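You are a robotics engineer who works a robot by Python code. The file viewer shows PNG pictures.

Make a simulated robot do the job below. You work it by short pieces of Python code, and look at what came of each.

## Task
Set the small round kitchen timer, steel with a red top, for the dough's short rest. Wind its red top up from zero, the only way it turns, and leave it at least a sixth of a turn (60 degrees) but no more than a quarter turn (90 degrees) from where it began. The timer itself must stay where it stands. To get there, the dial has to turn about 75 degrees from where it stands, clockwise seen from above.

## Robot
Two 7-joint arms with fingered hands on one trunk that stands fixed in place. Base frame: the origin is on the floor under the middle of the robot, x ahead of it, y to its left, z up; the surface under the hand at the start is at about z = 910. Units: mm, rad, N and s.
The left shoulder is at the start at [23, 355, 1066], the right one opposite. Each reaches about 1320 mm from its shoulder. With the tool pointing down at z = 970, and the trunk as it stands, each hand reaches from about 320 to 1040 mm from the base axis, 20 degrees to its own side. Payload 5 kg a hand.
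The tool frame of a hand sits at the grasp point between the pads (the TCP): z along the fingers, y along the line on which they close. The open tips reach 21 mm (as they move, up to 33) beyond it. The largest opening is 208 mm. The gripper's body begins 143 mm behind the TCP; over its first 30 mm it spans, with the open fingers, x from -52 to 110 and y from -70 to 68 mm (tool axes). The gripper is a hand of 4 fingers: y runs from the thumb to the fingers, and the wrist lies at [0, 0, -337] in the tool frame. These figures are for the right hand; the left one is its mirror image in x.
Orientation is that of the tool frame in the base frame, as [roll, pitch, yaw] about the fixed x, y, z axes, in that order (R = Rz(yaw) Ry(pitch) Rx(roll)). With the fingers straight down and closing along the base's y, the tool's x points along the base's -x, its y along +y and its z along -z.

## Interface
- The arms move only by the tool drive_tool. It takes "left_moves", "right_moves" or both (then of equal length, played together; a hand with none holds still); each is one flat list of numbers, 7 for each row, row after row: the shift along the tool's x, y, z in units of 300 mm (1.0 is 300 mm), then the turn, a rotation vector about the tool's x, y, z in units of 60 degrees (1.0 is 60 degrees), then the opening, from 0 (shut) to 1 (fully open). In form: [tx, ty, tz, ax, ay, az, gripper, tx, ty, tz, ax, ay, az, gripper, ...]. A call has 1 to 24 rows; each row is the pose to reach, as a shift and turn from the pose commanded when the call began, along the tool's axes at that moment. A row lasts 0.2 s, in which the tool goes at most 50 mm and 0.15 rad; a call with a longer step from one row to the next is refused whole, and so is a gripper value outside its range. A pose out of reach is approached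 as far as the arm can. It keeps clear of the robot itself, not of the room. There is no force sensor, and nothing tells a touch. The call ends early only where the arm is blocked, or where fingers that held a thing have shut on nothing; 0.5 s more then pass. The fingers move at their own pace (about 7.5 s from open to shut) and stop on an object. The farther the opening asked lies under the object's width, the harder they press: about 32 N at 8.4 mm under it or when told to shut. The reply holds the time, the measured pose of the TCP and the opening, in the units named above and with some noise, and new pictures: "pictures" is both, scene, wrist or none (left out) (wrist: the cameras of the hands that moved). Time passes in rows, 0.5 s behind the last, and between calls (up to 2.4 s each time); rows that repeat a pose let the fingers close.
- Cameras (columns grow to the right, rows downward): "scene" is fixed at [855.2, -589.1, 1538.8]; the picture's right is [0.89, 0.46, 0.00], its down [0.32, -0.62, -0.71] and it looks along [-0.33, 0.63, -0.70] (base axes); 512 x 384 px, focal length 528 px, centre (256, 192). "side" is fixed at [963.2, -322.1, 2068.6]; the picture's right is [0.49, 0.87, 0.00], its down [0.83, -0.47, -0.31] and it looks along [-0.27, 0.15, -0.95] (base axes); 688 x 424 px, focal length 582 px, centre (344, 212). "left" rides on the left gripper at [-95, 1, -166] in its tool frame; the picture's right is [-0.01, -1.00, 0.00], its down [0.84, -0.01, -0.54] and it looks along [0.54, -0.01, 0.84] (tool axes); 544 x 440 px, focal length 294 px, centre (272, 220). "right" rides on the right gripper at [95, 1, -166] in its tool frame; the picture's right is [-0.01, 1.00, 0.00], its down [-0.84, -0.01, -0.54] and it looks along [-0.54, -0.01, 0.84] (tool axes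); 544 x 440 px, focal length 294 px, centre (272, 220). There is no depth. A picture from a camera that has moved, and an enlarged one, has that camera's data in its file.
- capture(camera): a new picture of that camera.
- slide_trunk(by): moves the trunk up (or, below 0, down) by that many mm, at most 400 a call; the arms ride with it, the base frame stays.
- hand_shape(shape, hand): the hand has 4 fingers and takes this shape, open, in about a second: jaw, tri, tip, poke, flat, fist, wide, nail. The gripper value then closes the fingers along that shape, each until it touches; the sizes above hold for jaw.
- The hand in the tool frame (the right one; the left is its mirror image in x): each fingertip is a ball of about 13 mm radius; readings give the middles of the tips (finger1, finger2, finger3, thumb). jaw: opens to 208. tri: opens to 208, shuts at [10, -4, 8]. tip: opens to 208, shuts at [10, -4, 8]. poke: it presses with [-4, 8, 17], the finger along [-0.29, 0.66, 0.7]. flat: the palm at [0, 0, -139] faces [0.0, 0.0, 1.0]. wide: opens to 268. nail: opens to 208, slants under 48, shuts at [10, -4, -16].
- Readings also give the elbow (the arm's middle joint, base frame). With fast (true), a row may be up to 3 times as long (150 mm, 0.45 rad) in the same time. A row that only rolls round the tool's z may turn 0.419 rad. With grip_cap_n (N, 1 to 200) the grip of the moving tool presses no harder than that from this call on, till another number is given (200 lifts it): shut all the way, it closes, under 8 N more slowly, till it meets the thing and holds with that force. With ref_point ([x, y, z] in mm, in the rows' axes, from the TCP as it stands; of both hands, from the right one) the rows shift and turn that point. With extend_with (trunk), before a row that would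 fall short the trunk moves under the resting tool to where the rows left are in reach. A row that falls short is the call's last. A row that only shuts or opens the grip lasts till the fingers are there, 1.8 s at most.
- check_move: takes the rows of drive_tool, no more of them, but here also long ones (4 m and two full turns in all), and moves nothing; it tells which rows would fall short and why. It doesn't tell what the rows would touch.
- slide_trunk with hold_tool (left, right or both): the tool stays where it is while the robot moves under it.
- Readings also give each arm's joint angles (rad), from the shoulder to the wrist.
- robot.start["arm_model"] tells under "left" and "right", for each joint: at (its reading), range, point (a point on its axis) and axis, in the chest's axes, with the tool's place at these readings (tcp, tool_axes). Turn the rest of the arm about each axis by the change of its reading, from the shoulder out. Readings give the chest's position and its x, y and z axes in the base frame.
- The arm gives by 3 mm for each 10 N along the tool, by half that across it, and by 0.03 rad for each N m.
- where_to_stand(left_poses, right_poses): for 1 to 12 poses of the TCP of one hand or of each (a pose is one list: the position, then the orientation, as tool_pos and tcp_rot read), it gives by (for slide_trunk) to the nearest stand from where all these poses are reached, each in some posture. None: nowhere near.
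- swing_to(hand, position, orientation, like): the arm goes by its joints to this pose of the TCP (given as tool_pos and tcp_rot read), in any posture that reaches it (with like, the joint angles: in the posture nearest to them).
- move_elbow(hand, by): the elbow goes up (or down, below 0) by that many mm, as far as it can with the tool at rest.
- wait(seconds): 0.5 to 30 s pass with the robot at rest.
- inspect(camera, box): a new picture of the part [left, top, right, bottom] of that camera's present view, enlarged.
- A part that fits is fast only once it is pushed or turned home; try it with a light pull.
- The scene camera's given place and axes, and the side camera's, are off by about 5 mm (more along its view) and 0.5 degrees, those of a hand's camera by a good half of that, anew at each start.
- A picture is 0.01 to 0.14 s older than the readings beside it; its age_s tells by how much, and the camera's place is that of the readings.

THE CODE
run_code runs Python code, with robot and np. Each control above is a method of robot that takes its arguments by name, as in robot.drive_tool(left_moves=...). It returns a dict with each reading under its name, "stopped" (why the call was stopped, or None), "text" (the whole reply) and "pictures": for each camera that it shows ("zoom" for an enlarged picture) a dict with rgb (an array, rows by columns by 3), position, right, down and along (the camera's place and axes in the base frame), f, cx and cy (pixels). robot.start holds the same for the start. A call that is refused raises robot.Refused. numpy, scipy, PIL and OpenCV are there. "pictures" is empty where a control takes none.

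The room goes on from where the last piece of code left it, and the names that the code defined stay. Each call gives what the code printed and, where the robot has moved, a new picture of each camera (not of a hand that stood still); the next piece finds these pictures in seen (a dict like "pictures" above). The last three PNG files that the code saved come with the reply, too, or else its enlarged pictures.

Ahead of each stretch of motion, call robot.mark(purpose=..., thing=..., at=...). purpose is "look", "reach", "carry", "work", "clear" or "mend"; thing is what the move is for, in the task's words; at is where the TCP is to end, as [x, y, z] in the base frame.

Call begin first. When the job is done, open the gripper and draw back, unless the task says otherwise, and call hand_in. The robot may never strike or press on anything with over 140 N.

Request:
begin()

```text
The code runs in /workdir/runs/start0.
clock: 0.0
left_tool_pos: [666.3, 113.2, 1084.4]
left_tcp_rot: [-3.141, 0.0, 2.919]
left_width: 207.7
left_shape: jaw
left_fingertips: [[-28.6, 117.2, 8.0], [28.9, 116.5, 9.2], [29.3, -116.6, 8.4], [-29.9, -117.3, 7.8]]
left_joint angles: [1.862, 0.358, -1.237, 1.489, -1.321, 2.011, -0.56]
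left_elbow: [494.3, 497.8, 1211.2]
right_tool_pos: [486.5, -298.4, 1118.9]
right_tcp_rot: [3.141, 0.001, 2.919]
right_width: 207.8
right_shape: jaw
right_fingertips: [[28.8, 116.0, 9.0], [-29.1, 116.0, 9.4], [-29.1, -116.3, 9.4], [29.7, -117.3, 8.9]]
right_joint angles: [2.295, 0.833, -1.583, 1.96, -0.916, 1.847, 3.011]
right_elbow: [306.0, -706.2, 1304.3]
trunk travel left (down, up): [-444.0, 177.0]
chest position: [3.2, -0.2, 1066.3]
chest axes: [[0.9999, 0.0, -0.0136], [0.0, 1.0, 0.0], [0.0136, 0.0, 0.9999]]
at 0 s; pictures: scene, right, left, side
```

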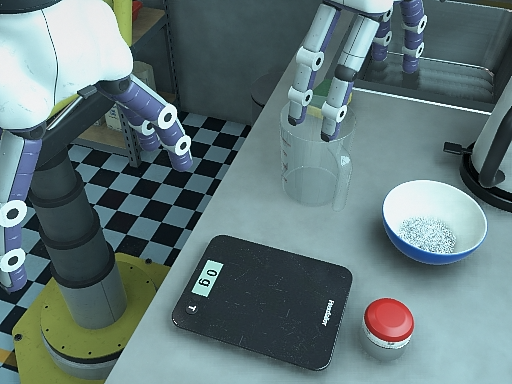

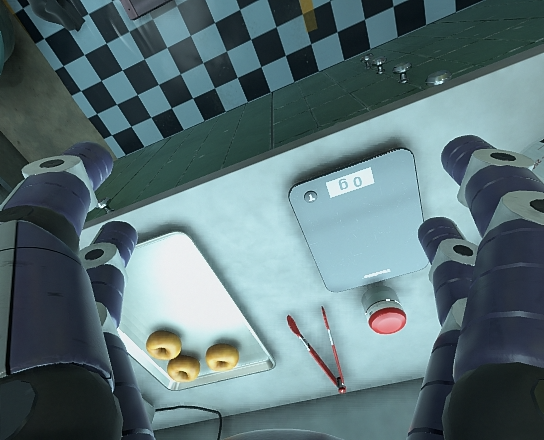

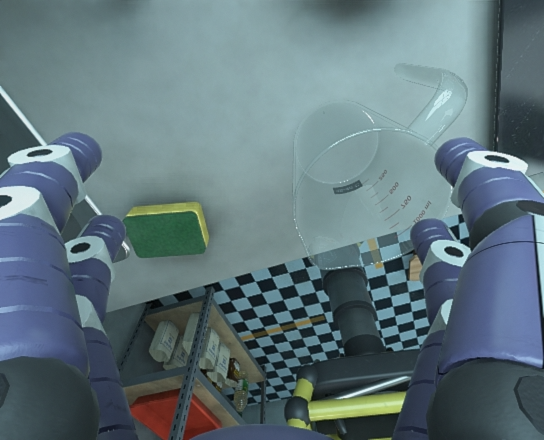

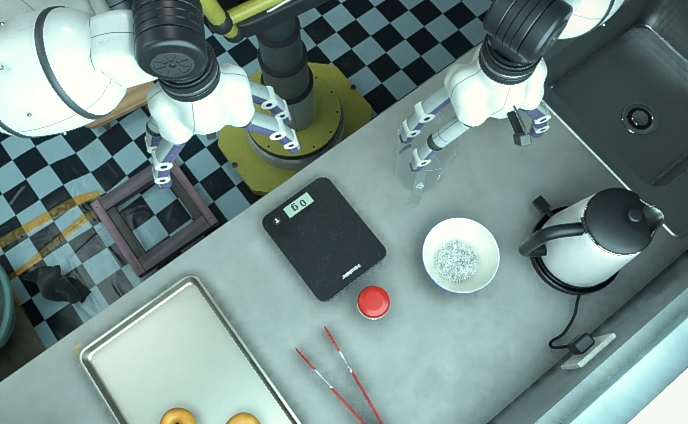

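```python
from PIL import Image
import json
print(robot.start.keys())
print(robot.start['arm_model'])
Z={}
for cam,box in [('scene',[346,287,431,372]),('side',[333,262,413,342]),('right',[340,270,425,355])]:
    r=robot.inspect(camera=cam,box=box)
    p=r['pictures']['zoom']; Z[cam]=p
    print(cam,{k:v for k,v in p.items() if k!='rgb'},p['rgb'].shape)
    Image.fromarray(p['rgb']).save(f'z_{cam}.png')
```

```text
dict_keys(['stopped', 'text', 'clock', 'left_tool_pos', 'left_tcp_rot', 'left_width', 'left_shape', 'left_fingertips', 'left_joint angles', 'left_elbow', 'right_tool_pos', 'right_tcp_rot', 'right_width', 'right_shape', 'right_fingertips', 'right_joint angles', 'right_elbow', 'trunk travel left (down, up)', 'chest position', 'chest axes', 'pictures', 'arm_model'])
{'left': {'at': [1.86262, 0.35692, -1.23726, 1.48859, -1.32156, 2.00992, -0.5606], 'range': [[-1.15192, 2.96706], [-0.40143, 2.56563], [-2.56563, 2.56563], [0.03491, 2.51327], [-2.86234, 2.86234], [-2.00713, 2.00713], [-3.00197, 3.00197]], 'point': [[20.0, 268.6, 0.0], [20.0, 355.3, 0.0], [157.2, 408.7, 41.2], [485.6, 500.5, 152.5], [562.5, 387.6, 225.9], [656.9, 114.5, 363.2], [657.6, 114.5, 308.2]], 'axis': [[0.0, -1.0, 0.0], [-0.2877, 0.0, 0.9577], [-0.8974, -0.3494, -0.2695], [0.3814, -0.3067, -0.8721], [-0.295, 0.8537, -0.4292], [0.9431, 0.3323, 0.0128], [-0.0136, 0.0, 0.9999]], 'slides': [False, False, False, False, False, False, False], 'tcp': [661.5, 114.5, 26.1], 'tool_axes': [[-0.9754, 0.2201, -0.0133], [0.2201, 0.9755, 0.003], [0.0136, 0.0, -0.9999]]}, 'right': {'at': [2.29441, 0.83305, -1.58249, 1.95983, -0.91682, 1.84569, 3.00999], 'range': [[-1.15192, 2.96706], [-0.40143, 2.56563], [-2.56563, 2.56563], [0.03491, 2.51327], [-2.86234, 2.86234], [-2.00713, 2.00713], [-3.00197, 3.00197]], 'point':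 [[20.0, -268.6, 0.0], [20.0, -355.3, 0.0], [97.1, -468.5, 68.1], [297.8, -707.5, 244.8], [372.6, -587.5, 308.5], [477.9, -298.7, 396.8], [478.6, -298.6, 341.8]], 'axis': [[0.0, -1.0, 0.0], [0.662, 0.0, -0.7495], [0.5041, -0.74, 0.4452], [-0.6555, 0.0079, 0.7552], [0.3291, 0.903, 0.2762], [-0.9383, 0.3457, -0.0123], [0.0133, 0.0004, -0.9999]], 'slides': [False, False, False, False, False, False, False], 'tcp': [482.4, -298.5, 59.7], 'tool_axes': [[-0.9755, 0.2196, -0.0129], [0.2196, 0.9756, 0.0034], [0.0133, 0.0004, -0.9999]]}}
scene {'position': array([ 855.2, -589.1, 1538.8]), 'right': array([0.8887, 0.4585, 0.    ]), 'down': array([ 0.3217, -0.6234, -0.7126]), 'along': array([-0.3268,  0.6333, -0.7015]), 'f': 2383.1, 'cx': -342.6, 'cy': -429.2, 'age_s': 0.048} (384, 512, 3)
side {'position': array([ 963.2, -322.1, 2068.6]), 'right': array([0.492 , 0.8706, 0.    ]), 'down': array([ 0.8284, -0.4682, -0.3074]), 'along': array([-0.2676,  0.1513, -0.9516]), 'f': 3087.1, 'cx': 190.3, 'cy': -265.0, 'age_s': 0.04} (424, 688, 3)
right {'position': array([ 393.6, -276.4, 1285.2]), 'right': array([0.2342, 0.9722, 0.0013]), 'down': array([ 0.8195, -0.1982,  0.5378]), 'along': array([ 0.523 , -0.1249, -0.8431]), 'f': 1524.6, 'cx': -300.0, 'cy': -258.8, 'age_s': 0.024} (440, 544, 3)
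at 0 s; pictures: z_scene.png, z_side.png, z_right.png
```

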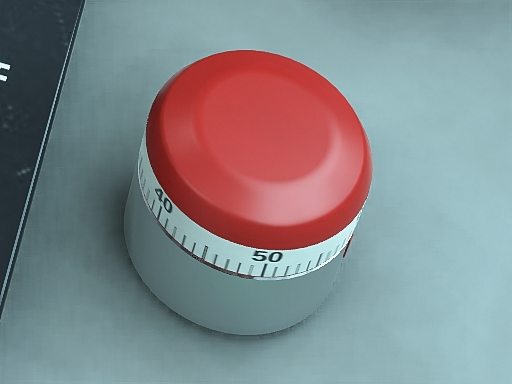

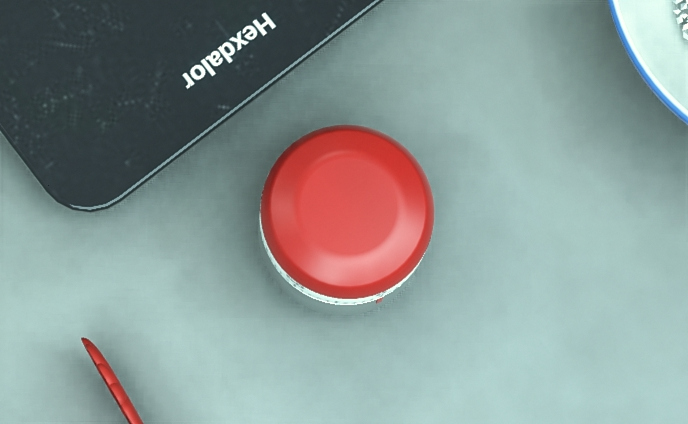

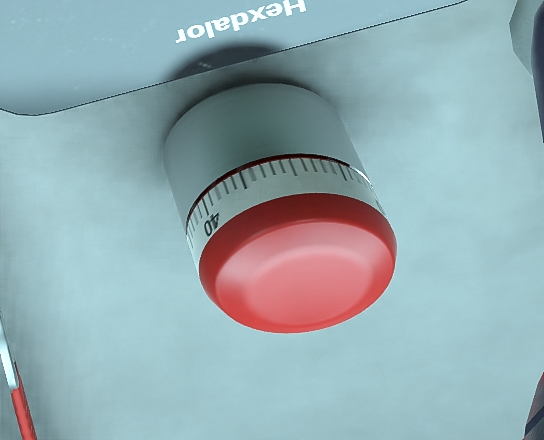

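```python
import cv2
from scipy.optimize import least_squares
from scipy.spatial.transform import Rotation as Rot
def ray(p,u,v):
    d=p['along']+p['right']*(u-p['cx'])/p['f']+p['down']*(v-p['cy'])/p['f']
    return np.array(p['position']),d/np.linalg.norm(d)
def atz(p,u,v,z):
    o,d=ray(p,u,v); return o+d*(z-o[2])/d[2]
def proj(p,X):
    X=np.atleast_2d(X)-p['position']
    w=X@p['along']
    return np.stack([p['cx']+p['f']*(X@p['right'])/w,p['cy']+p['f']*(X@p['down'])/w],1)
def tri(obs):
    A=np.zeros((3,3));b=np.zeros(3)
    for p,u,v in obs:
        o,d=ray(p,u,v);M=np.eye(3)-np.outer(d,d);A+=M;b+=M@o
    X=np.linalg.solve(A,b)
    return X,[ (proj(p,X)[0]-[u,v]).round(1) for p,u,v in obs]
print('top',tri([(Z['scene'],268,125),(Z['side'],349,206),(Z['right'],305,288)]))
print('pointer',tri([(Z['scene'],348,247),(Z['side'],380,301)]))
print(atz(Z['scene'],248,335,910),atz(Z['right'],250,84,910))
for z in [950,960,970,980]:
  print(z,atz(Z['scene'],268,125,z),atz(Z['side'],349,206,z),atz(Z['right'],305,288,z), np.linalg.norm(atz(Z['side'],262,210,z)-atz(Z['side'],434,210,z)))
```

```text
top (array([ 837.53064214, -185.3693229 ,  966.27449399]), [array([ -1.8, -12.9]), array([1.4, 6.7]), array([-7.1, -4.3])])
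pointer (array([ 868.15487967, -187.42075535,  923.66056311]), [array([-6.5, -4.6]), array([2. , 5.5])])
[ 852.90539765 -219.24851935  910.        ] [ 805.21219649 -182.16859503  910.        ]
950 [ 838.7124524  -177.78851238  950.        ] [ 833.33909665 -182.48855036  950.        ] [ 863.01901328 -178.47200305  950.        ] 62.392594661684306
960 [ 838.99247189 -184.7741015   960.        ] [ 834.50002016 -183.73664128  960.        ] [ 849.0148661  -181.39348267  960.        ] 61.834820706189156
970 [ 839.27249138 -191.75969062  970.        ] [ 835.66094366 -184.98473219  970.        ] [ 835.01071893 -184.31496229  970.        ] 61.27704675069395
980 [ 839.55251087 -198.74527975  980.        ] [ 836.82186717 -186.23282311  980.        ] [ 821.00657176 -187.23644192  980.        ] 60.719272795198876
at 0 s; pictures: none, as the robot has not moved
```

```python
E={'scene':[[(125,232),(135,268),(160,300),(200,326),(248,335),(290,326),(320,302)],
 [(143,192),(160,223),(200,258),(255,277),(300,275),(330,262)],
 [(147,145),(160,183),(200,225),(245,246),(290,249),(330,237),(358,210)]],
 'right':[[(165,140),(185,108),(225,88),(270,83),(310,92),(335,110)],
 [(187,225),(215,183),(260,161),(305,157),(350,168),(372,188)],
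 [(200,260),(225,222),(265,200),(310,193),(355,200),(385,220)]]}
def res(x):
    o=[]
    for ci,c in enumerate(E):
        cen=x[2*ci:2*ci+2]
        for k,(z,r) in enumerate([(910,x[4]),(x[5],x[6]),(x[7],x[8])]):
            for u,v in E[c][k]:
                o.append(np.linalg.norm(atz(Z[c],u,v,z)[:2]-cen)-r)
    return o
s=least_squares(res,[837,-185,837,-185,30,940,31,955,31]);print(s.x.round(1),np.std(s.fun))
def circ(c,z,r,n=120):
    a=np.linspace(0,2*np.pi,n);return np.stack([c[0]+r*np.cos(a),c[1]+r*np.sin(a),a*0+z],1)
x=s.x
for ci,c in enumerate(E):
    im=cv2.resize(Z[c]['rgb'],None,fx=2,fy=2,interpolation=cv2.INTER_CUBIC)
    for z,r in [(910,x[4]),(x[5],x[6]),(x[7],x[8]),(963,29),(969,18)]:
        for q in proj(Z[c],circ(x[2*ci:2*ci+2],z,r)): cv2.circle(im,tuple((q*2).round().astype(int)),1,(255,255,0),-1)
    Image.fromarray(im).save(f'fit_{c}.png')
r=robot.inspect(camera='side',box=[240,150,560,424]);Image.fromarray(r['pictures']['zoom']['rgb']).save('zs.png')
S=robot.start['pictures']['side']
for n,u,v,z in [('scale c1',322,301,925),('scale c2',386,255,925),('scale c3',324,176,925),('scale c4',262,220,925),('bowl',461,255,970),('bowl rim',423,262,970),('tong1',326,327,915),('tong2',296,348,915),('tong1b',382,423,915),('kettle',574,255,915),('jug',428,150,980),('wall',495,423,910),('wall',687,275,910)]:
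    print(n,atz(S,u,v,z).round())
```

```text
[ 838.9 -192.5  835.  -183.7   30.4  943.8   31.1  958.    30.6] 0.3161647443678455
scale c1 [ 780. -268.  925.]
scale c2 [ 763. -111.  925.]
scale c3 [ 552. -138.  925.]
scale c4 [ 574. -295.  925.]
bowl [842.   7. 970.]
bowl rim [817. -65. 970.]
tong1 [ 827. -286.  915.]
tong2 [ 834. -356.  915.]
tong1b [1033. -280.  915.]
kettle [949. 223. 915.]
jug [626.  65. 980.]
wall [1138.  -96.  910.]
wall [1095.  399.  910.]
at 0 s; pictures: fit_scene.png, fit_right.png, zs.png
```

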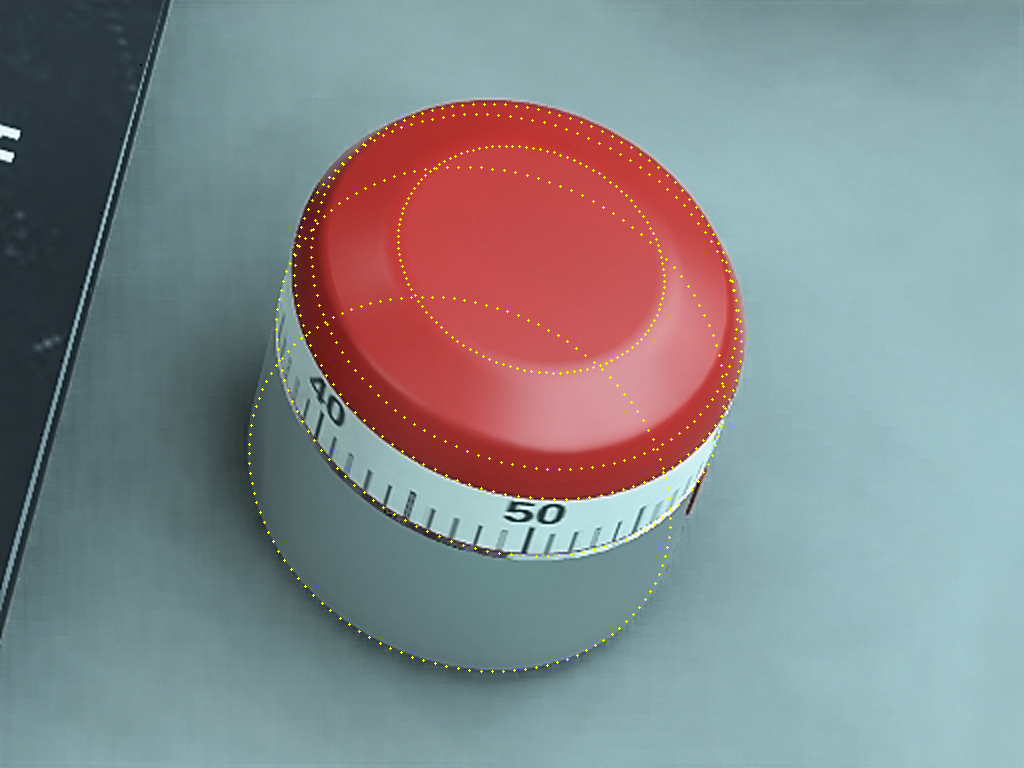

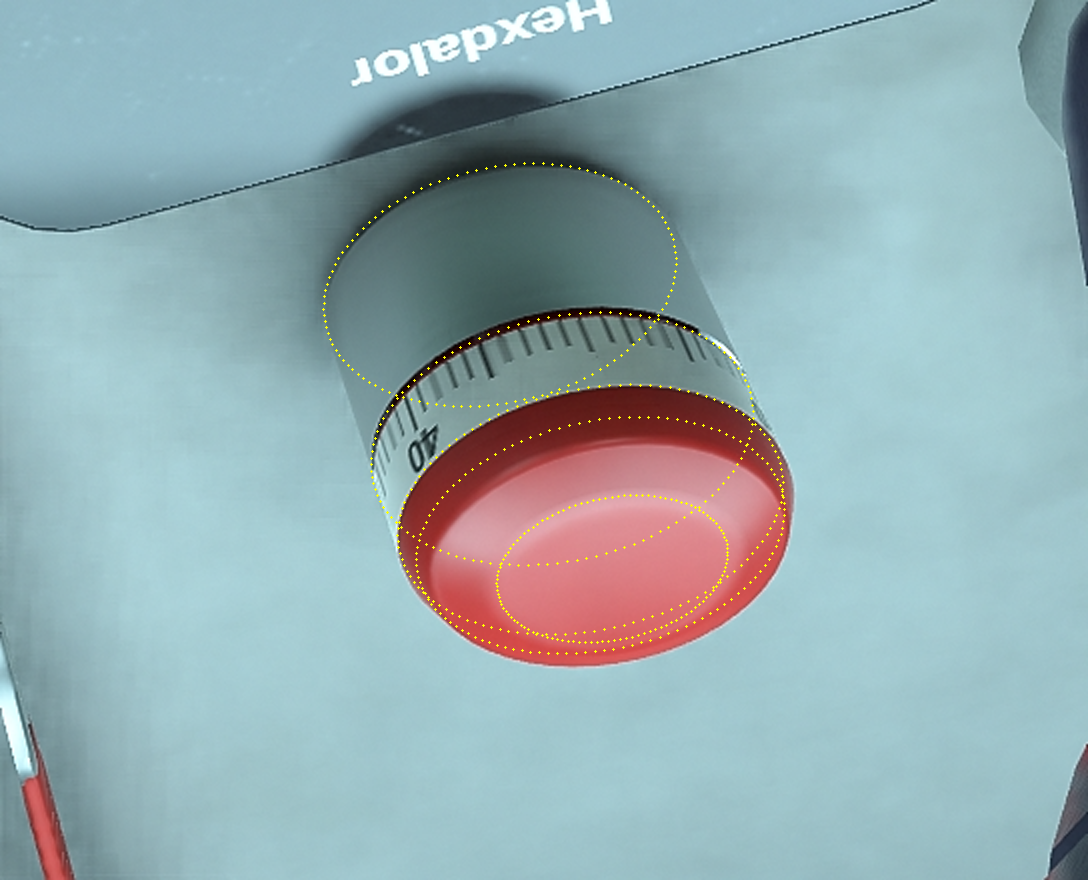

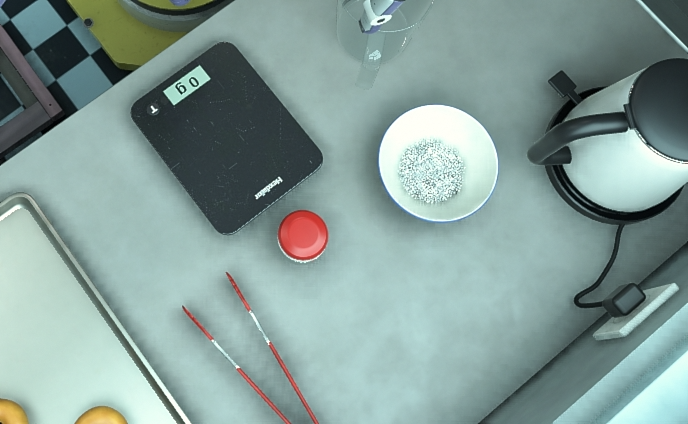

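```python
def Rdown(yaw_deg): return Rot.from_euler('xyz',[np.pi,0,np.radians(yaw_deg)])
cmd={'p':np.array(robot.start['right_tool_pos'],float),'R':Rot.from_euler('xyz',[np.pi,0,2.919])}
def rows(poses):
    out=[]
    for p,R,w in poses:
        out+=list(cmd['R'].inv().apply(np.array(p)-cmd['p'])/300)+list((cmd['R'].inv()*R).as_rotvec()/np.radians(60))+[float(np.clip(w/208,0,1))]
    return [float(v) for v in out]
def go(poses,**k):
    r=robot.drive_tool(right_moves=rows(poses),**k)
    cmd['p']=np.array(poses[-1][0],float);cmd['R']=poses[-1][1]
    print('stopped',r['stopped'])
    for key in ['clock','right_tool_pos','right_tcp_rot','right_width','right_fingertips','right_joint angles','right_elbow','chest position']: print(key,r.get(key))
    return r
p0=cmd['p'].copy(); ph=np.array([836,-185.5,1015.]); y0=np.degrees(2.919); Y0=236
N=20
app=[]
for i in range(1,N+1):
    t=i/N; s_=t*t*(3-2*t)
    c1=np.array([800,-197,1110.])
    p=(1-s_)**2*p0+2*s_*(1-s_)*c1+s_**2*ph
    app.append((p,Rdown(y0+(Y0-y0)*s_),84))
print(max(np.linalg.norm(a[0]-b[0]) for a,b in zip(app,app[1:])))
test=app[1::2]+[([836,-185.5,962],Rdown(Y0),60)]+[([836,-185.5,958],Rdown(Y0-a),0) for a in (20,40,60,75,85)]+[([836,-185.5,1080],Rdown(Y0-77),80)]
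r=robot.check_move(right_moves=rows(test));print(r['text'])
```

```text
34.01619697726619
every row is in reach
right fingertips at the last pose, as now bent (base frame): [[850.0, -66.0, 1071.0], [904.0, -87.0, 1071.0], [822.0, -304.0, 1071.0], [767.0, -284.0, 1072.0]]
at 0 s; pictures: scene, side
```

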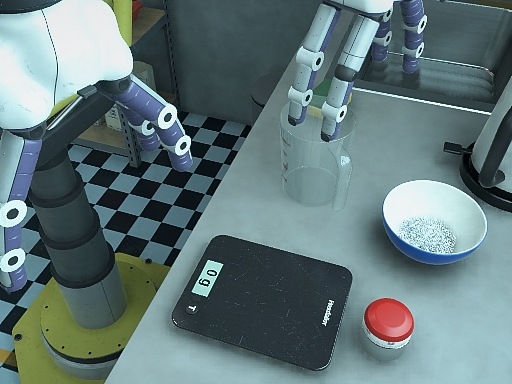

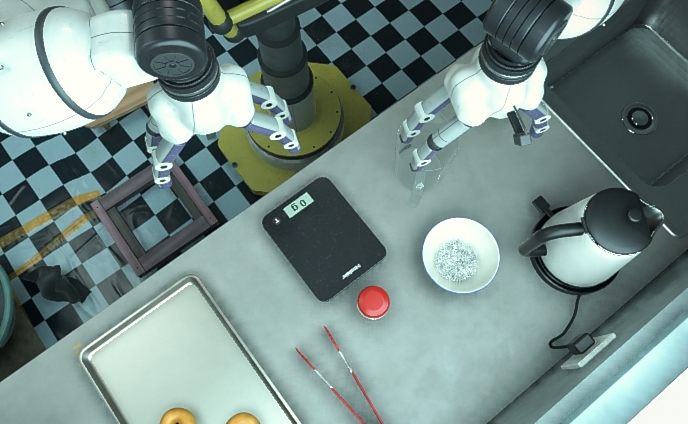

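```python
robot.mark(purpose='reach',thing="kitchen timer's red top",at=[836,-185.5,962])
r=go(app)
last=r
Z1={}
w=robot.capture(camera='right')['pictures']['right']
c=proj(w,[836,-185.5,945])[0];print(c)
for cam,box in [('right',[int(c[0]-60),int(c[1]-55),int(c[0]+60),int(c[1]+55)]),('scene',[346,287,431,372])]:
    p=robot.inspect(camera=cam,box=box)['pictures']['zoom']; Z1[cam]=p
    Image.fromarray(p['rgb']).save(f'z1_{cam}.png')
```

```text
stopped None
clock 4.5
right_tool_pos [836.0, -185.8, 1015.0]
right_tcp_rot [3.136, 0.002, -2.161]
right_width 84.6
right_fingertips [[29.1, 54.9, 8.2], [-28.7, 54.7, 7.3], [-28.6, -54.2, 7.9], [28.8, -54.9, 7.6]]
right_joint angles [2.025, 0.316, -1.775, 1.084, -1.169, 1.714, 1.346]
right_elbow [473.9, -478.7, 1272.2]
chest position [4.1, 0.3, 1066.8]
[270.35134022 165.62823113]
at 4 s; pictures: scene, right, side, z1_right.png, z1_scene.png
```

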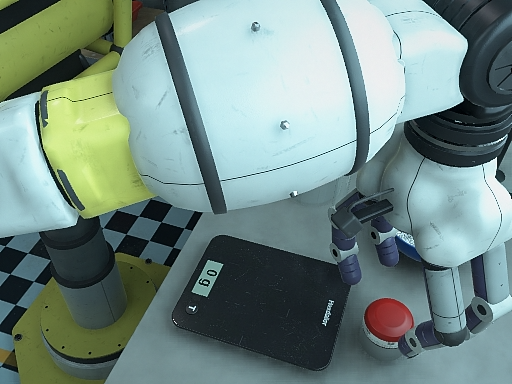

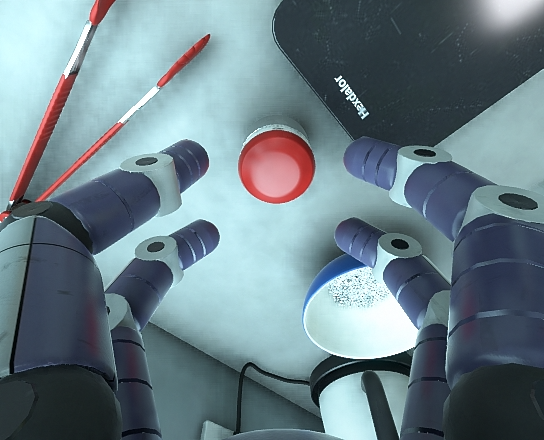

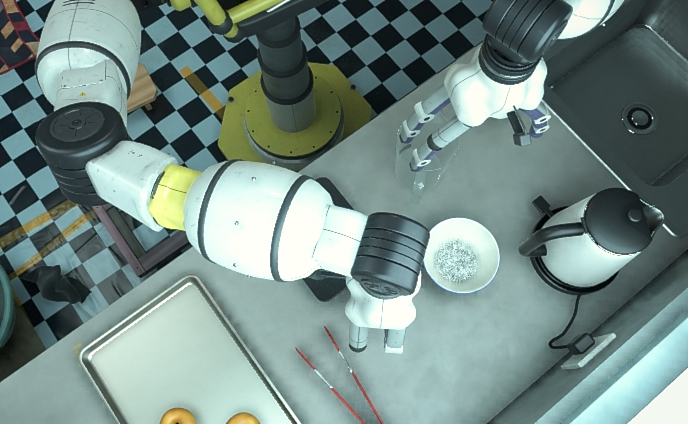

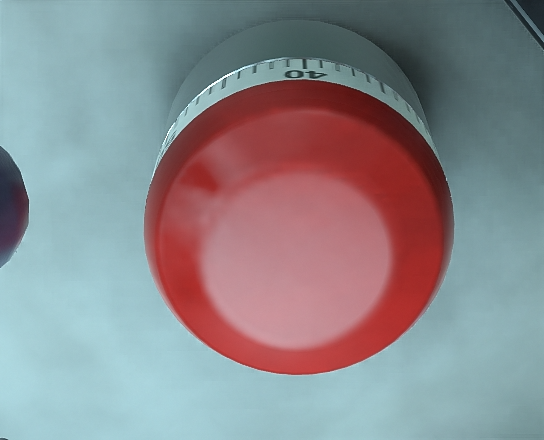

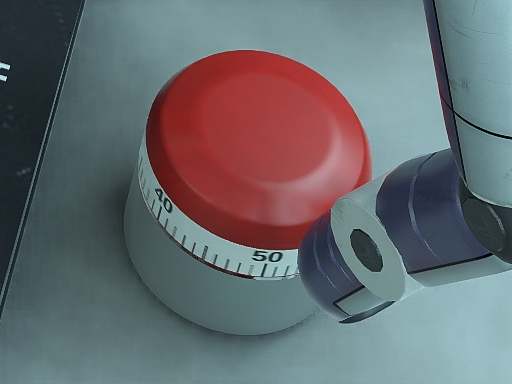

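```python
def tips(r):
    R=Rot.from_euler('xyz',r['right_tcp_rot']);return R.apply(np.array(r['right_fingertips']))+np.array(r['right_tool_pos'])
T=tips(last);print(T.round(1))
def overlay(p,cen,T,name,sc=2):
    im=cv2.resize(p['rgb'],None,fx=sc,fy=sc,interpolation=cv2.INTER_CUBIC)
    for z,r in [(910,30.4),(943.8,31.1),(958,30.6),(970,18)]:
        for q in proj(p,circ(cen,z,r)): cv2.circle(im,tuple((q*sc).round().astype(int)),1,(255,255,0),-1)
    for t in T:
        d=t-p['position'];d/=np.linalg.norm(d);a=np.cross(d,[1,0,0]);a/=np.linalg.norm(a);b=np.cross(d,a)
        an=np.linspace(0,2*np.pi,50)
        for q in proj(p,t+13*(np.outer(np.cos(an),a)+np.outer(np.sin(an),b))): cv2.circle(im,tuple((q*sc).round().astype(int)),1,(0,255,0),-1)
    Image.fromarray(im).save(name)
W1=robot.inspect(camera='right',box=[160,95,400,285])['pictures']['zoom']
S1=robot.inspect(camera='scene',box=[310,235,490,370])['pictures']['zoom']
overlay(W1,[836,-185.5],T,'o_w.png');overlay(S1,[838.9,-192.5],T,'o_s.png')
pts=[[(180,95),(215,50),(260,25),(305,19),(350,30),(390,58),(415,92)],[(165,140),(200,97),(250,66),(305,58),(360,72),(400,99),(424,135)],[(156,165),(190,122),(240,91),(305,80),(360,92),(405,122),(437,165)]]
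def res2(x):
    o=[]
    for k,(z,r) in enumerate([(910,30.4),(943.8,31.1),(958,30.6)]):
        for u,v in pts[k]: o.append(np.linalg.norm(atz(Z1['right'],u,v,z+x[2])[:2]-x[:2])-r)
    for u,v in [(202,260),(391,258),(296,350),(296,170),(228,196),(364,196),(230,324),(362,324)]:
        o.append(np.linalg.norm(atz(Z1['right'],u,v,x[3])[:2]-x[:2])-x[4])
    return o
s=least_squares(res2,[836,-185,0,970,18]);print(s.x.round(1),np.std(s.fun))
s=least_squares(lambda x:res2(np.r_[x[:2],0,x[2:]]),[836,-185,970,18]);print(s.x.round(1),np.std(s.fun))
```

```text
[[ 774.2 -179.4 1007. ]
 [ 806.5 -131.5 1008.1]
 [ 896.9 -192.2 1006.9]
 [ 865.6 -240.2 1007. ]]
[ 830.1 -185.5    1.1  973.8   18.4] 0.4222527856403524
[ 830.2 -185.3  973.2   18.4] 0.4235667603589496
at 4 s; pictures: o_w.png, o_s.png
```

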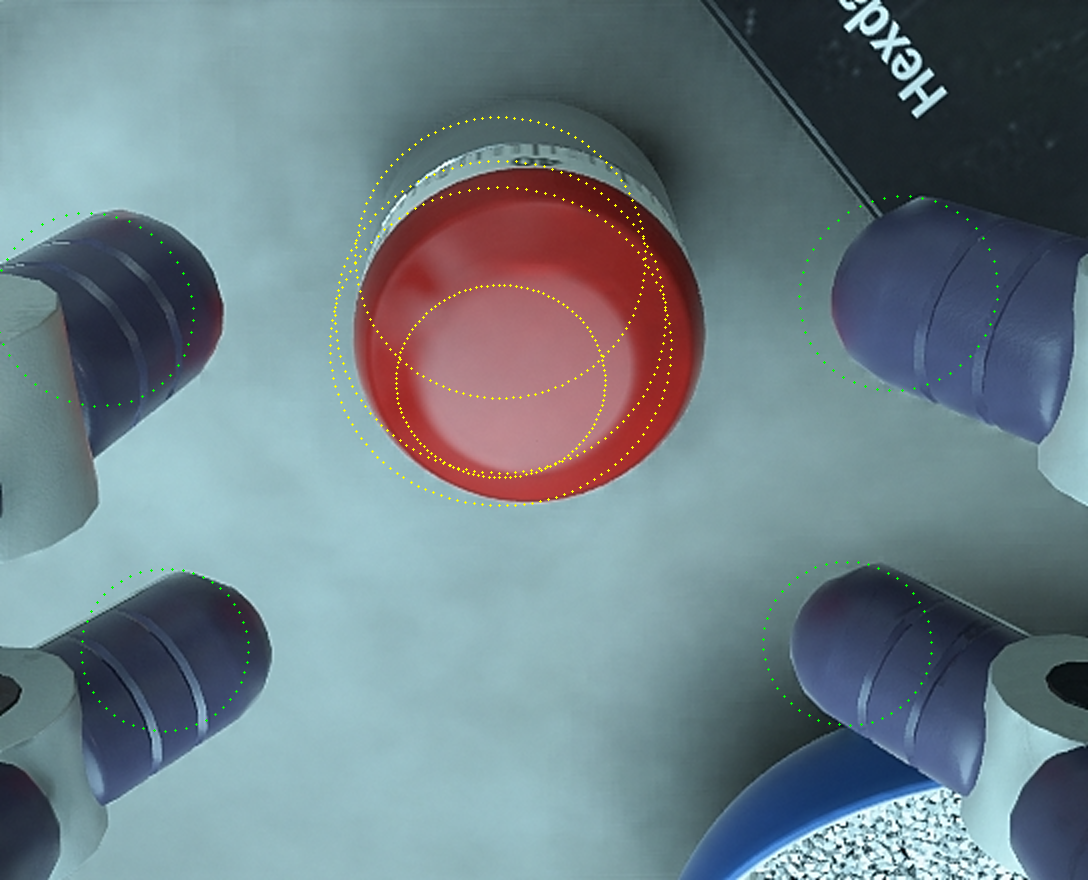

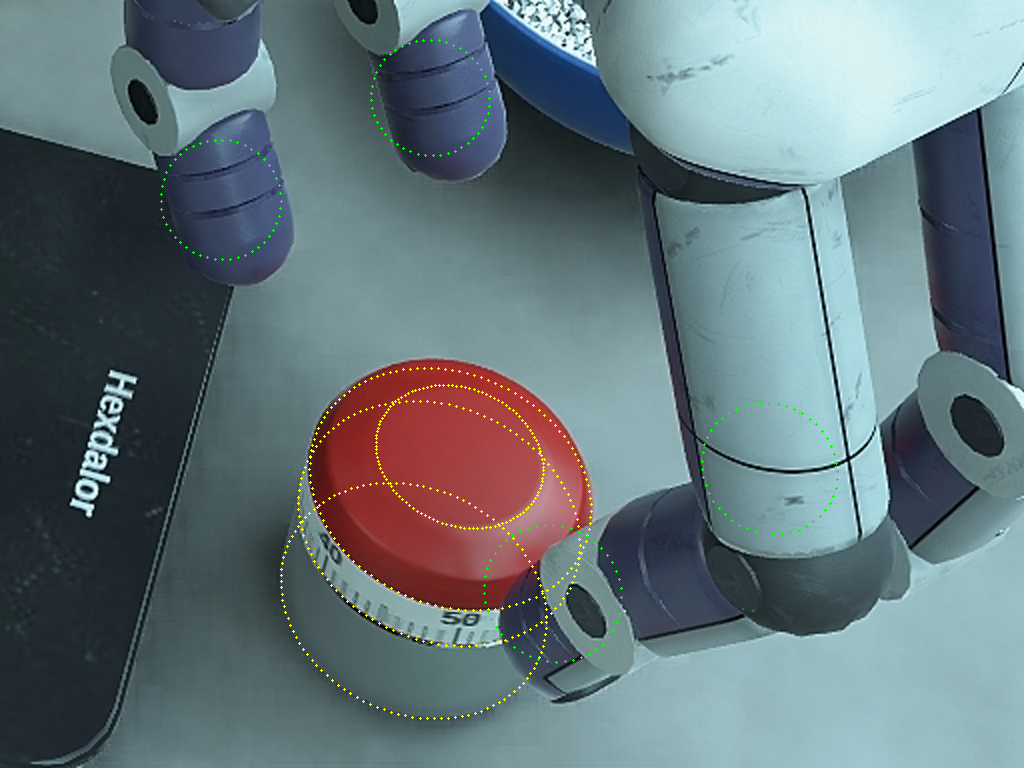

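```python
C=np.array([833.6,-187.4]); ZG=962
robot.mark(purpose='reach',thing="kitchen timer's red top",at=[C[0],C[1],ZG])
p0=cmd['p'].copy(); P=[]
for i in range(1,7):
    t=i/6; s_=t*t*(3-2*t); sx=min(1,2*t)
    P.append((np.r_[p0[:2]+(C-p0[:2])*sx,p0[2]+(ZG-p0[2])*s_],Rdown(Y0),84+(56-84)*t))
P+=[(np.r_[C,ZG],Rdown(Y0),0)]
last=go(P,grip_cap_n=25)
def look(tag):
    D={}
    w=robot.capture(camera='right')['pictures']['right']
    c=proj(w,[C[0],C[1],950])[0]
    for cam,box in [('right',[int(c[0]-85),int(c[1]-75),int(c[0]+95),int(c[1]+75)]),('scene',[346,287,431,372])]:
        p=robot.inspect(camera=cam,box=box)['pictures']['zoom']; D[cam]=p
        Image.fromarray(cv2.resize(p['rgb'],None,fx=2,fy=2,interpolation=cv2.INTER_CUBIC)).save(f'{tag}_{cam}.png')
    return D
Z2=look('z2');print(tips(last).round(1))
```

```text
stopped None
clock 7.8
right_tool_pos [833.6, -186.4, 960.8]
right_tcp_rot [3.137, 0.001, -2.164]
right_width 35.0
right_fingertips [[28.8, 31.7, 7.8], [-28.4, 25.0, 7.4], [-29.2, -25.1, 6.8], [29.6, -30.0, 7.8]]
right_joint angles [1.977, 0.349, -1.787, 1.162, -1.199, 1.648, 1.381]
right_elbow [480.6, -497.7, 1246.7]
chest position [4.2, 0.4, 1066.7]
[[ 791.2 -192.5  953.1]
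 [ 828.7 -148.9  953.5]
 [ 870.7 -176.2  953.9]
 [ 841.9 -227.7  952.8]]
at 8 s; pictures: scene, right, side, z2_right.png, z2_scene.png
```

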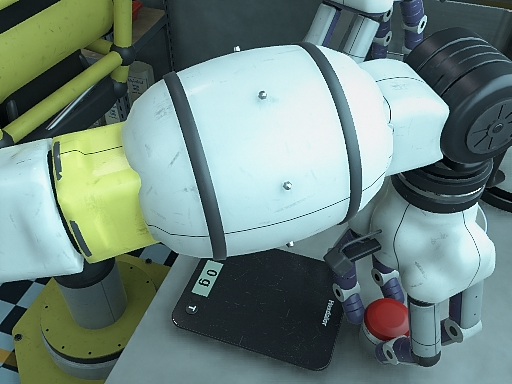

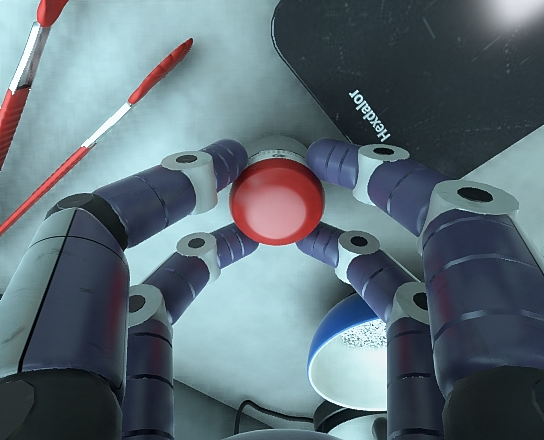

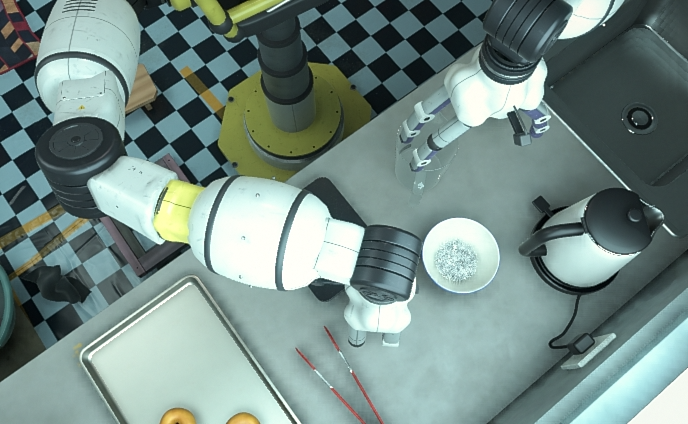

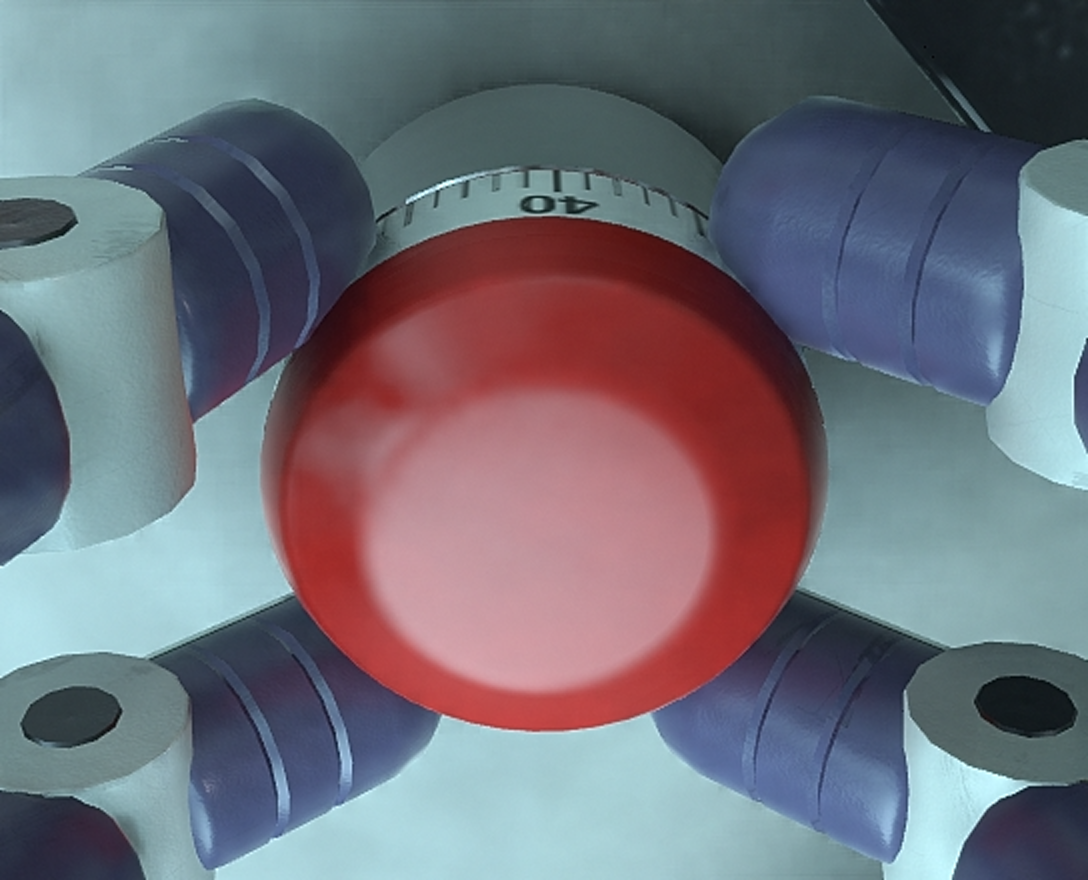

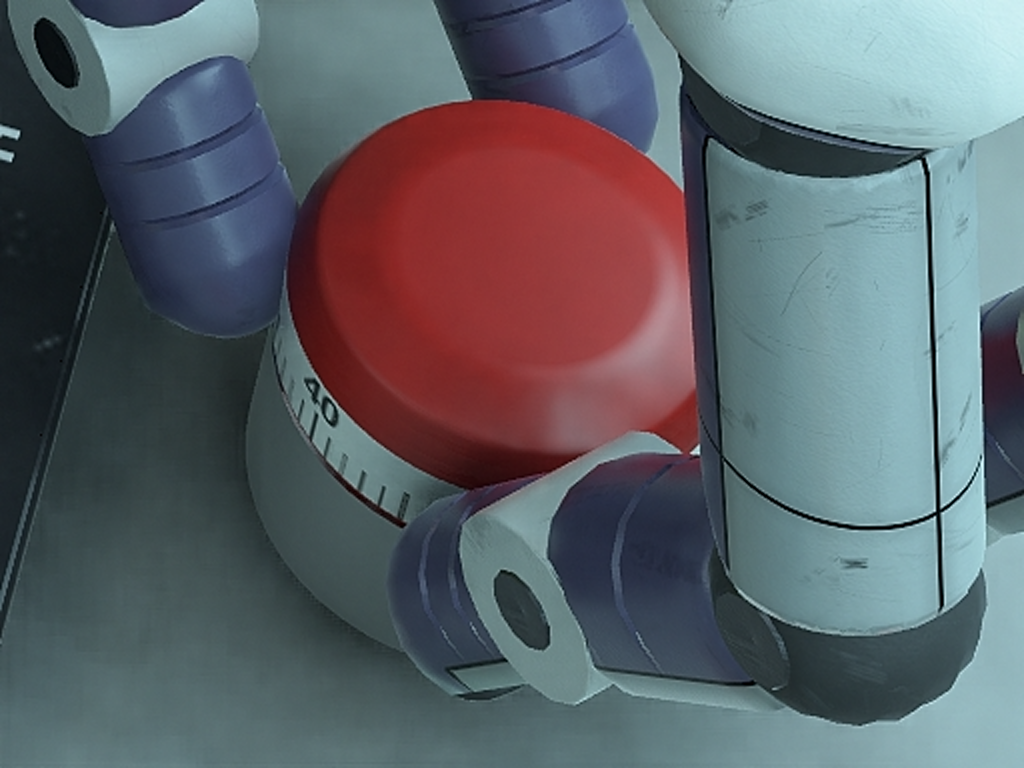

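```python
off=np.array([2.2,0.3,0])
AX=np.r_[C,ZG]+Rdown(Y0).apply(off)
def turnpose(a,dz,w=0):
    R=Rdown(Y0-a); return (AX-R.apply(off)+[0,0,dz],R,w)
robot.mark(purpose='work',thing="kitchen timer's red top",at=[float(v) for v in turnpose(76,-4)[0]])
P=[turnpose(0,-2.5),turnpose(0,-4)]+[turnpose(a,-4) for a in (3,8,14,20,25,28)]
last=go(P)
Z3=look('z3');print(tips(last).round(1))
```

```text
stopped None
clock 9.9
right_tool_pos [832.7, -187.5, 960.2]
right_tcp_rot [-3.141, -0.003, -2.648]
right_width 34.6
right_fingertips [[28.8, 31.7, 7.8], [-28.7, 24.1, 7.5], [-29.4, -23.8, 6.8], [31.5, -28.8, 8.4]]
right_joint angles [2.009, 0.34, -1.845, 1.164, -1.155, 1.621, 1.855]
right_elbow [475.1, -491.2, 1259.2]
chest position [4.1, 0.3, 1066.4]
[[ 792.3 -173.2  952.5]
 [ 846.5 -152.7  952.6]
 [ 869.9 -194.5  953.3]
 [ 818.6 -227.8  951.9]]
at 10 s; pictures: scene, right, side, z3_right.png, z3_scene.png
```

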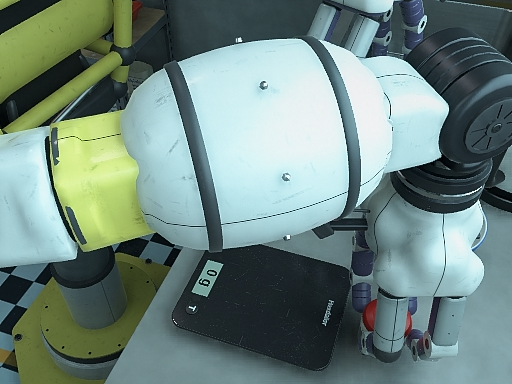

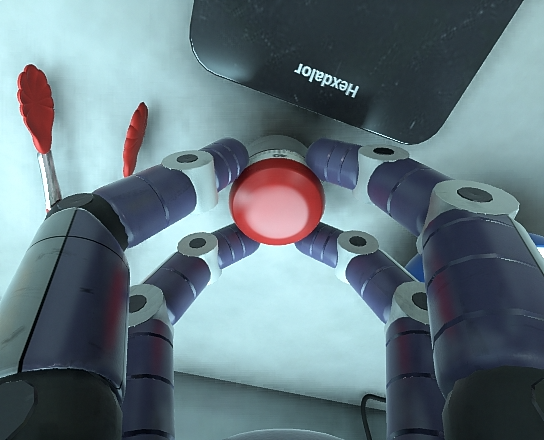

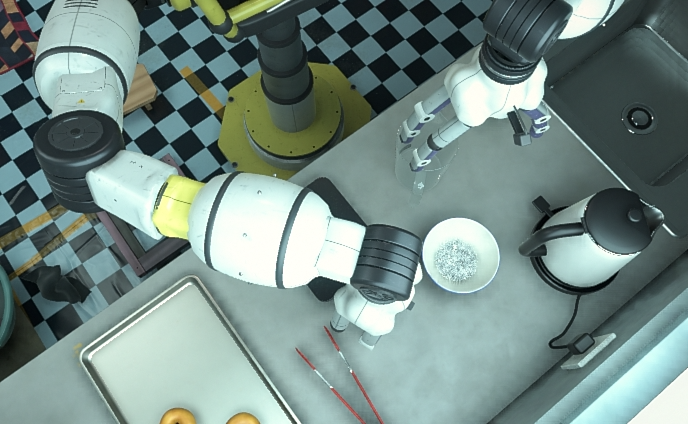

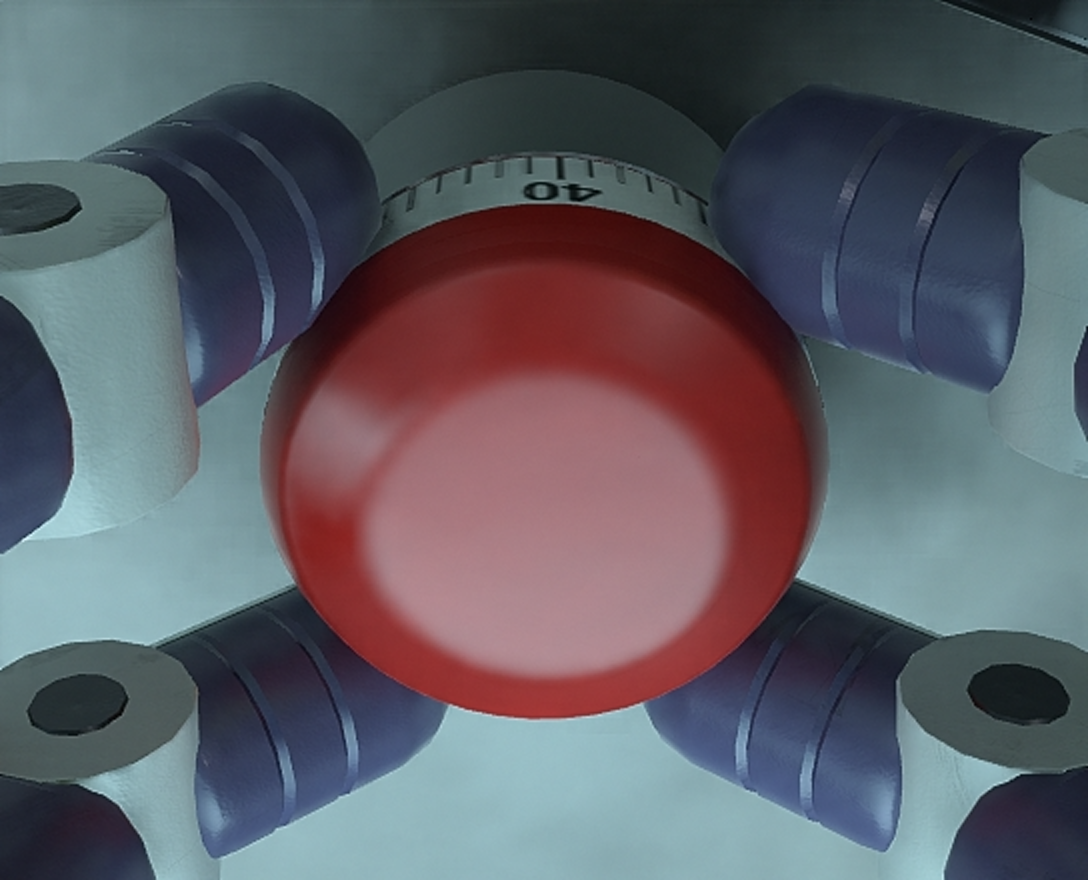

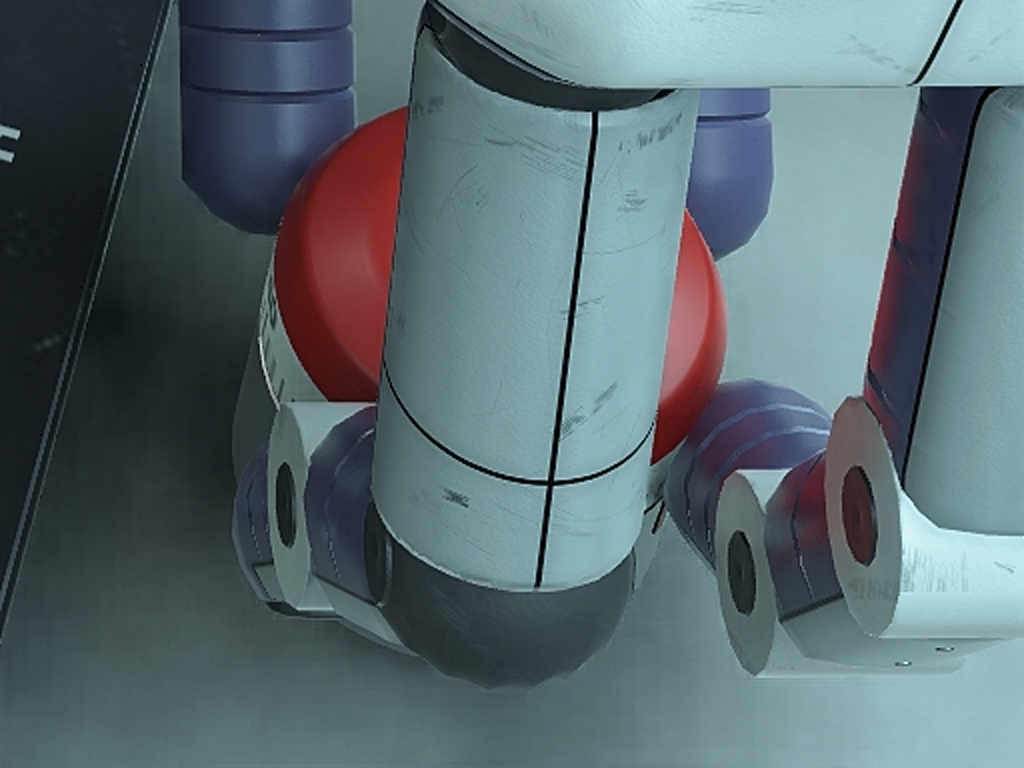

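```python
p=robot.inspect(camera='scene',box=[385,330,417,362])['pictures']['zoom']
def crop(p,box,sc): 
    return cv2.resize(p['rgb'][box[1]:box[3],box[0]:box[2]],None,fx=sc,fy=sc,interpolation=cv2.INTER_CUBIC)
box=[290,200,380,320];sc=6
a=crop(Z['scene'],box,sc);b=crop(Z3['scene'],box,sc)
for im,cen in ((a,[838.9,-192.5]),(b,[836.6,-193.4])):
    for az in (0,-10,-20,-30,-40):
        for z in (931,):
            q=(proj(Z['scene'],[cen[0]+31.5*np.cos(np.radians(az)),cen[1]+31.5*np.sin(np.radians(az)),z])[0]-box[:2])*sc
            cv2.circle(im,tuple(q.round().astype(int)),2,(255,255,0),-1);cv2.putText(im,str(az),tuple((q+[8,4]).round().astype(int)),0,0.45,(255,255,0))
Image.fromarray(np.hstack([a,b])).save('cmp.png')
Image.fromarray(cv2.resize(p['rgb'],None,fx=2,fy=2,interpolation=cv2.INTER_CUBIC)).save('ptr.png')
```

```text
at 10 s; pictures: cmp.png, ptr.png
```

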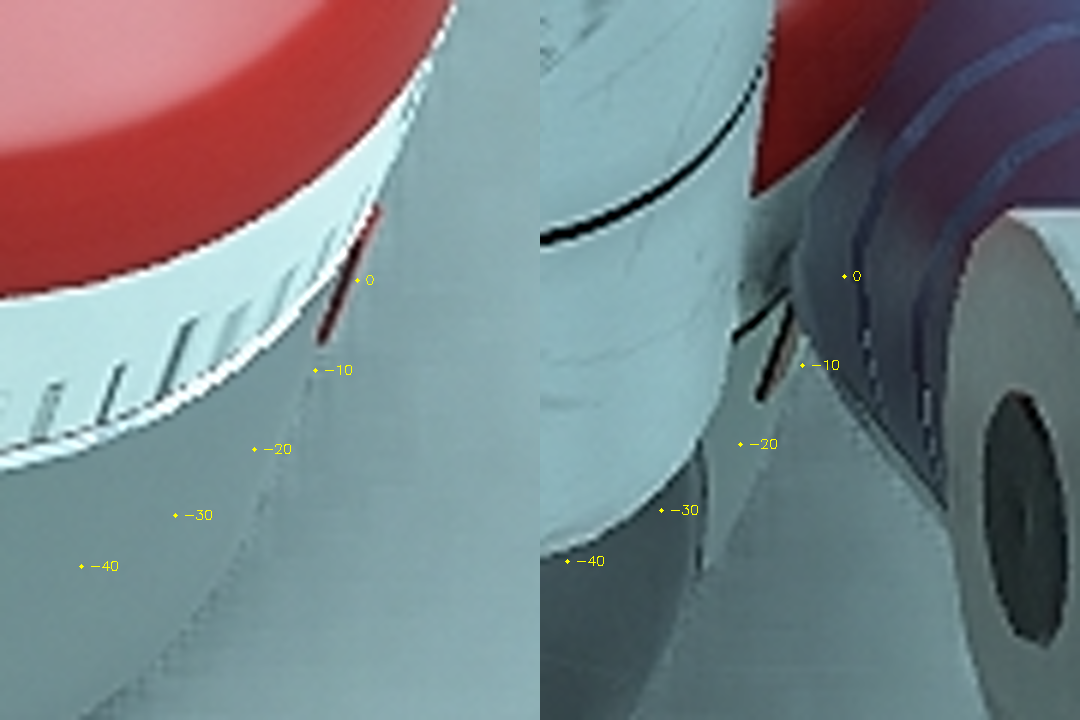

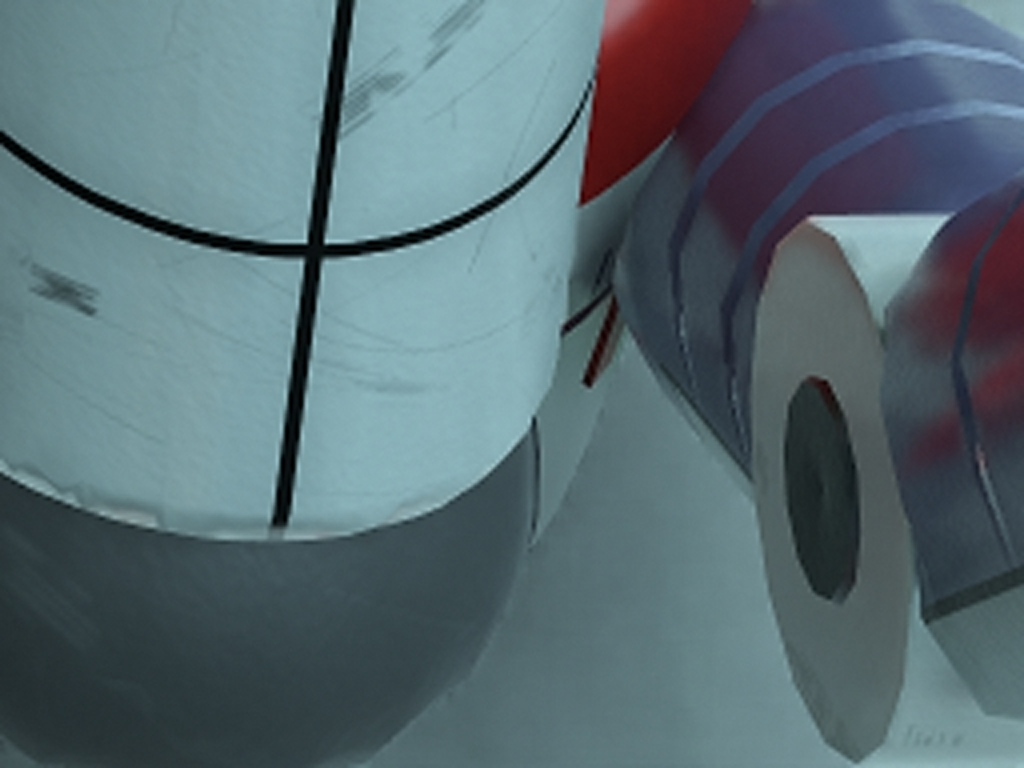

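```python
robot.mark(purpose='work',thing="kitchen timer's red top",at=[float(v) for v in turnpose(83,-2)[0]])
last=go([turnpose(28,-7),turnpose(28.5,-10),turnpose(30,-10)])
Z4=look('z4');print(tips(last).round(1))
a=crop(Z3['scene'],box,sc);b=crop(Z4['scene'],box,sc)
Image.fromarray(np.hstack([a,b])).save('cmp.png')
```

```text
stopped None
clock 11.0
right_tool_pos [834.3, -186.8, 959.9]
right_tcp_rot [3.138, -0.005, -2.686]
right_width 34.9
right_fingertips [[28.3, 31.8, 6.9], [-28.7, 24.1, 7.5], [-29.1, -24.2, 5.1], [30.2, -28.9, 6.8]]
right_joint angles [2.007, 0.339, -1.848, 1.159, -1.154, 1.621, 1.89]
right_elbow [476.9, -490.1, 1258.4]
chest position [2.8, 0.3, 1066.1]
[[ 794.9 -170.7  953.3]
 [ 849.4 -152.5  952.3]
 [ 871.  -195.7  954.6]
 [ 819.9 -226.   953.1]]
at 11 s; pictures: scene, side, z4_right.png, z4_scene.png, cmp.png
```

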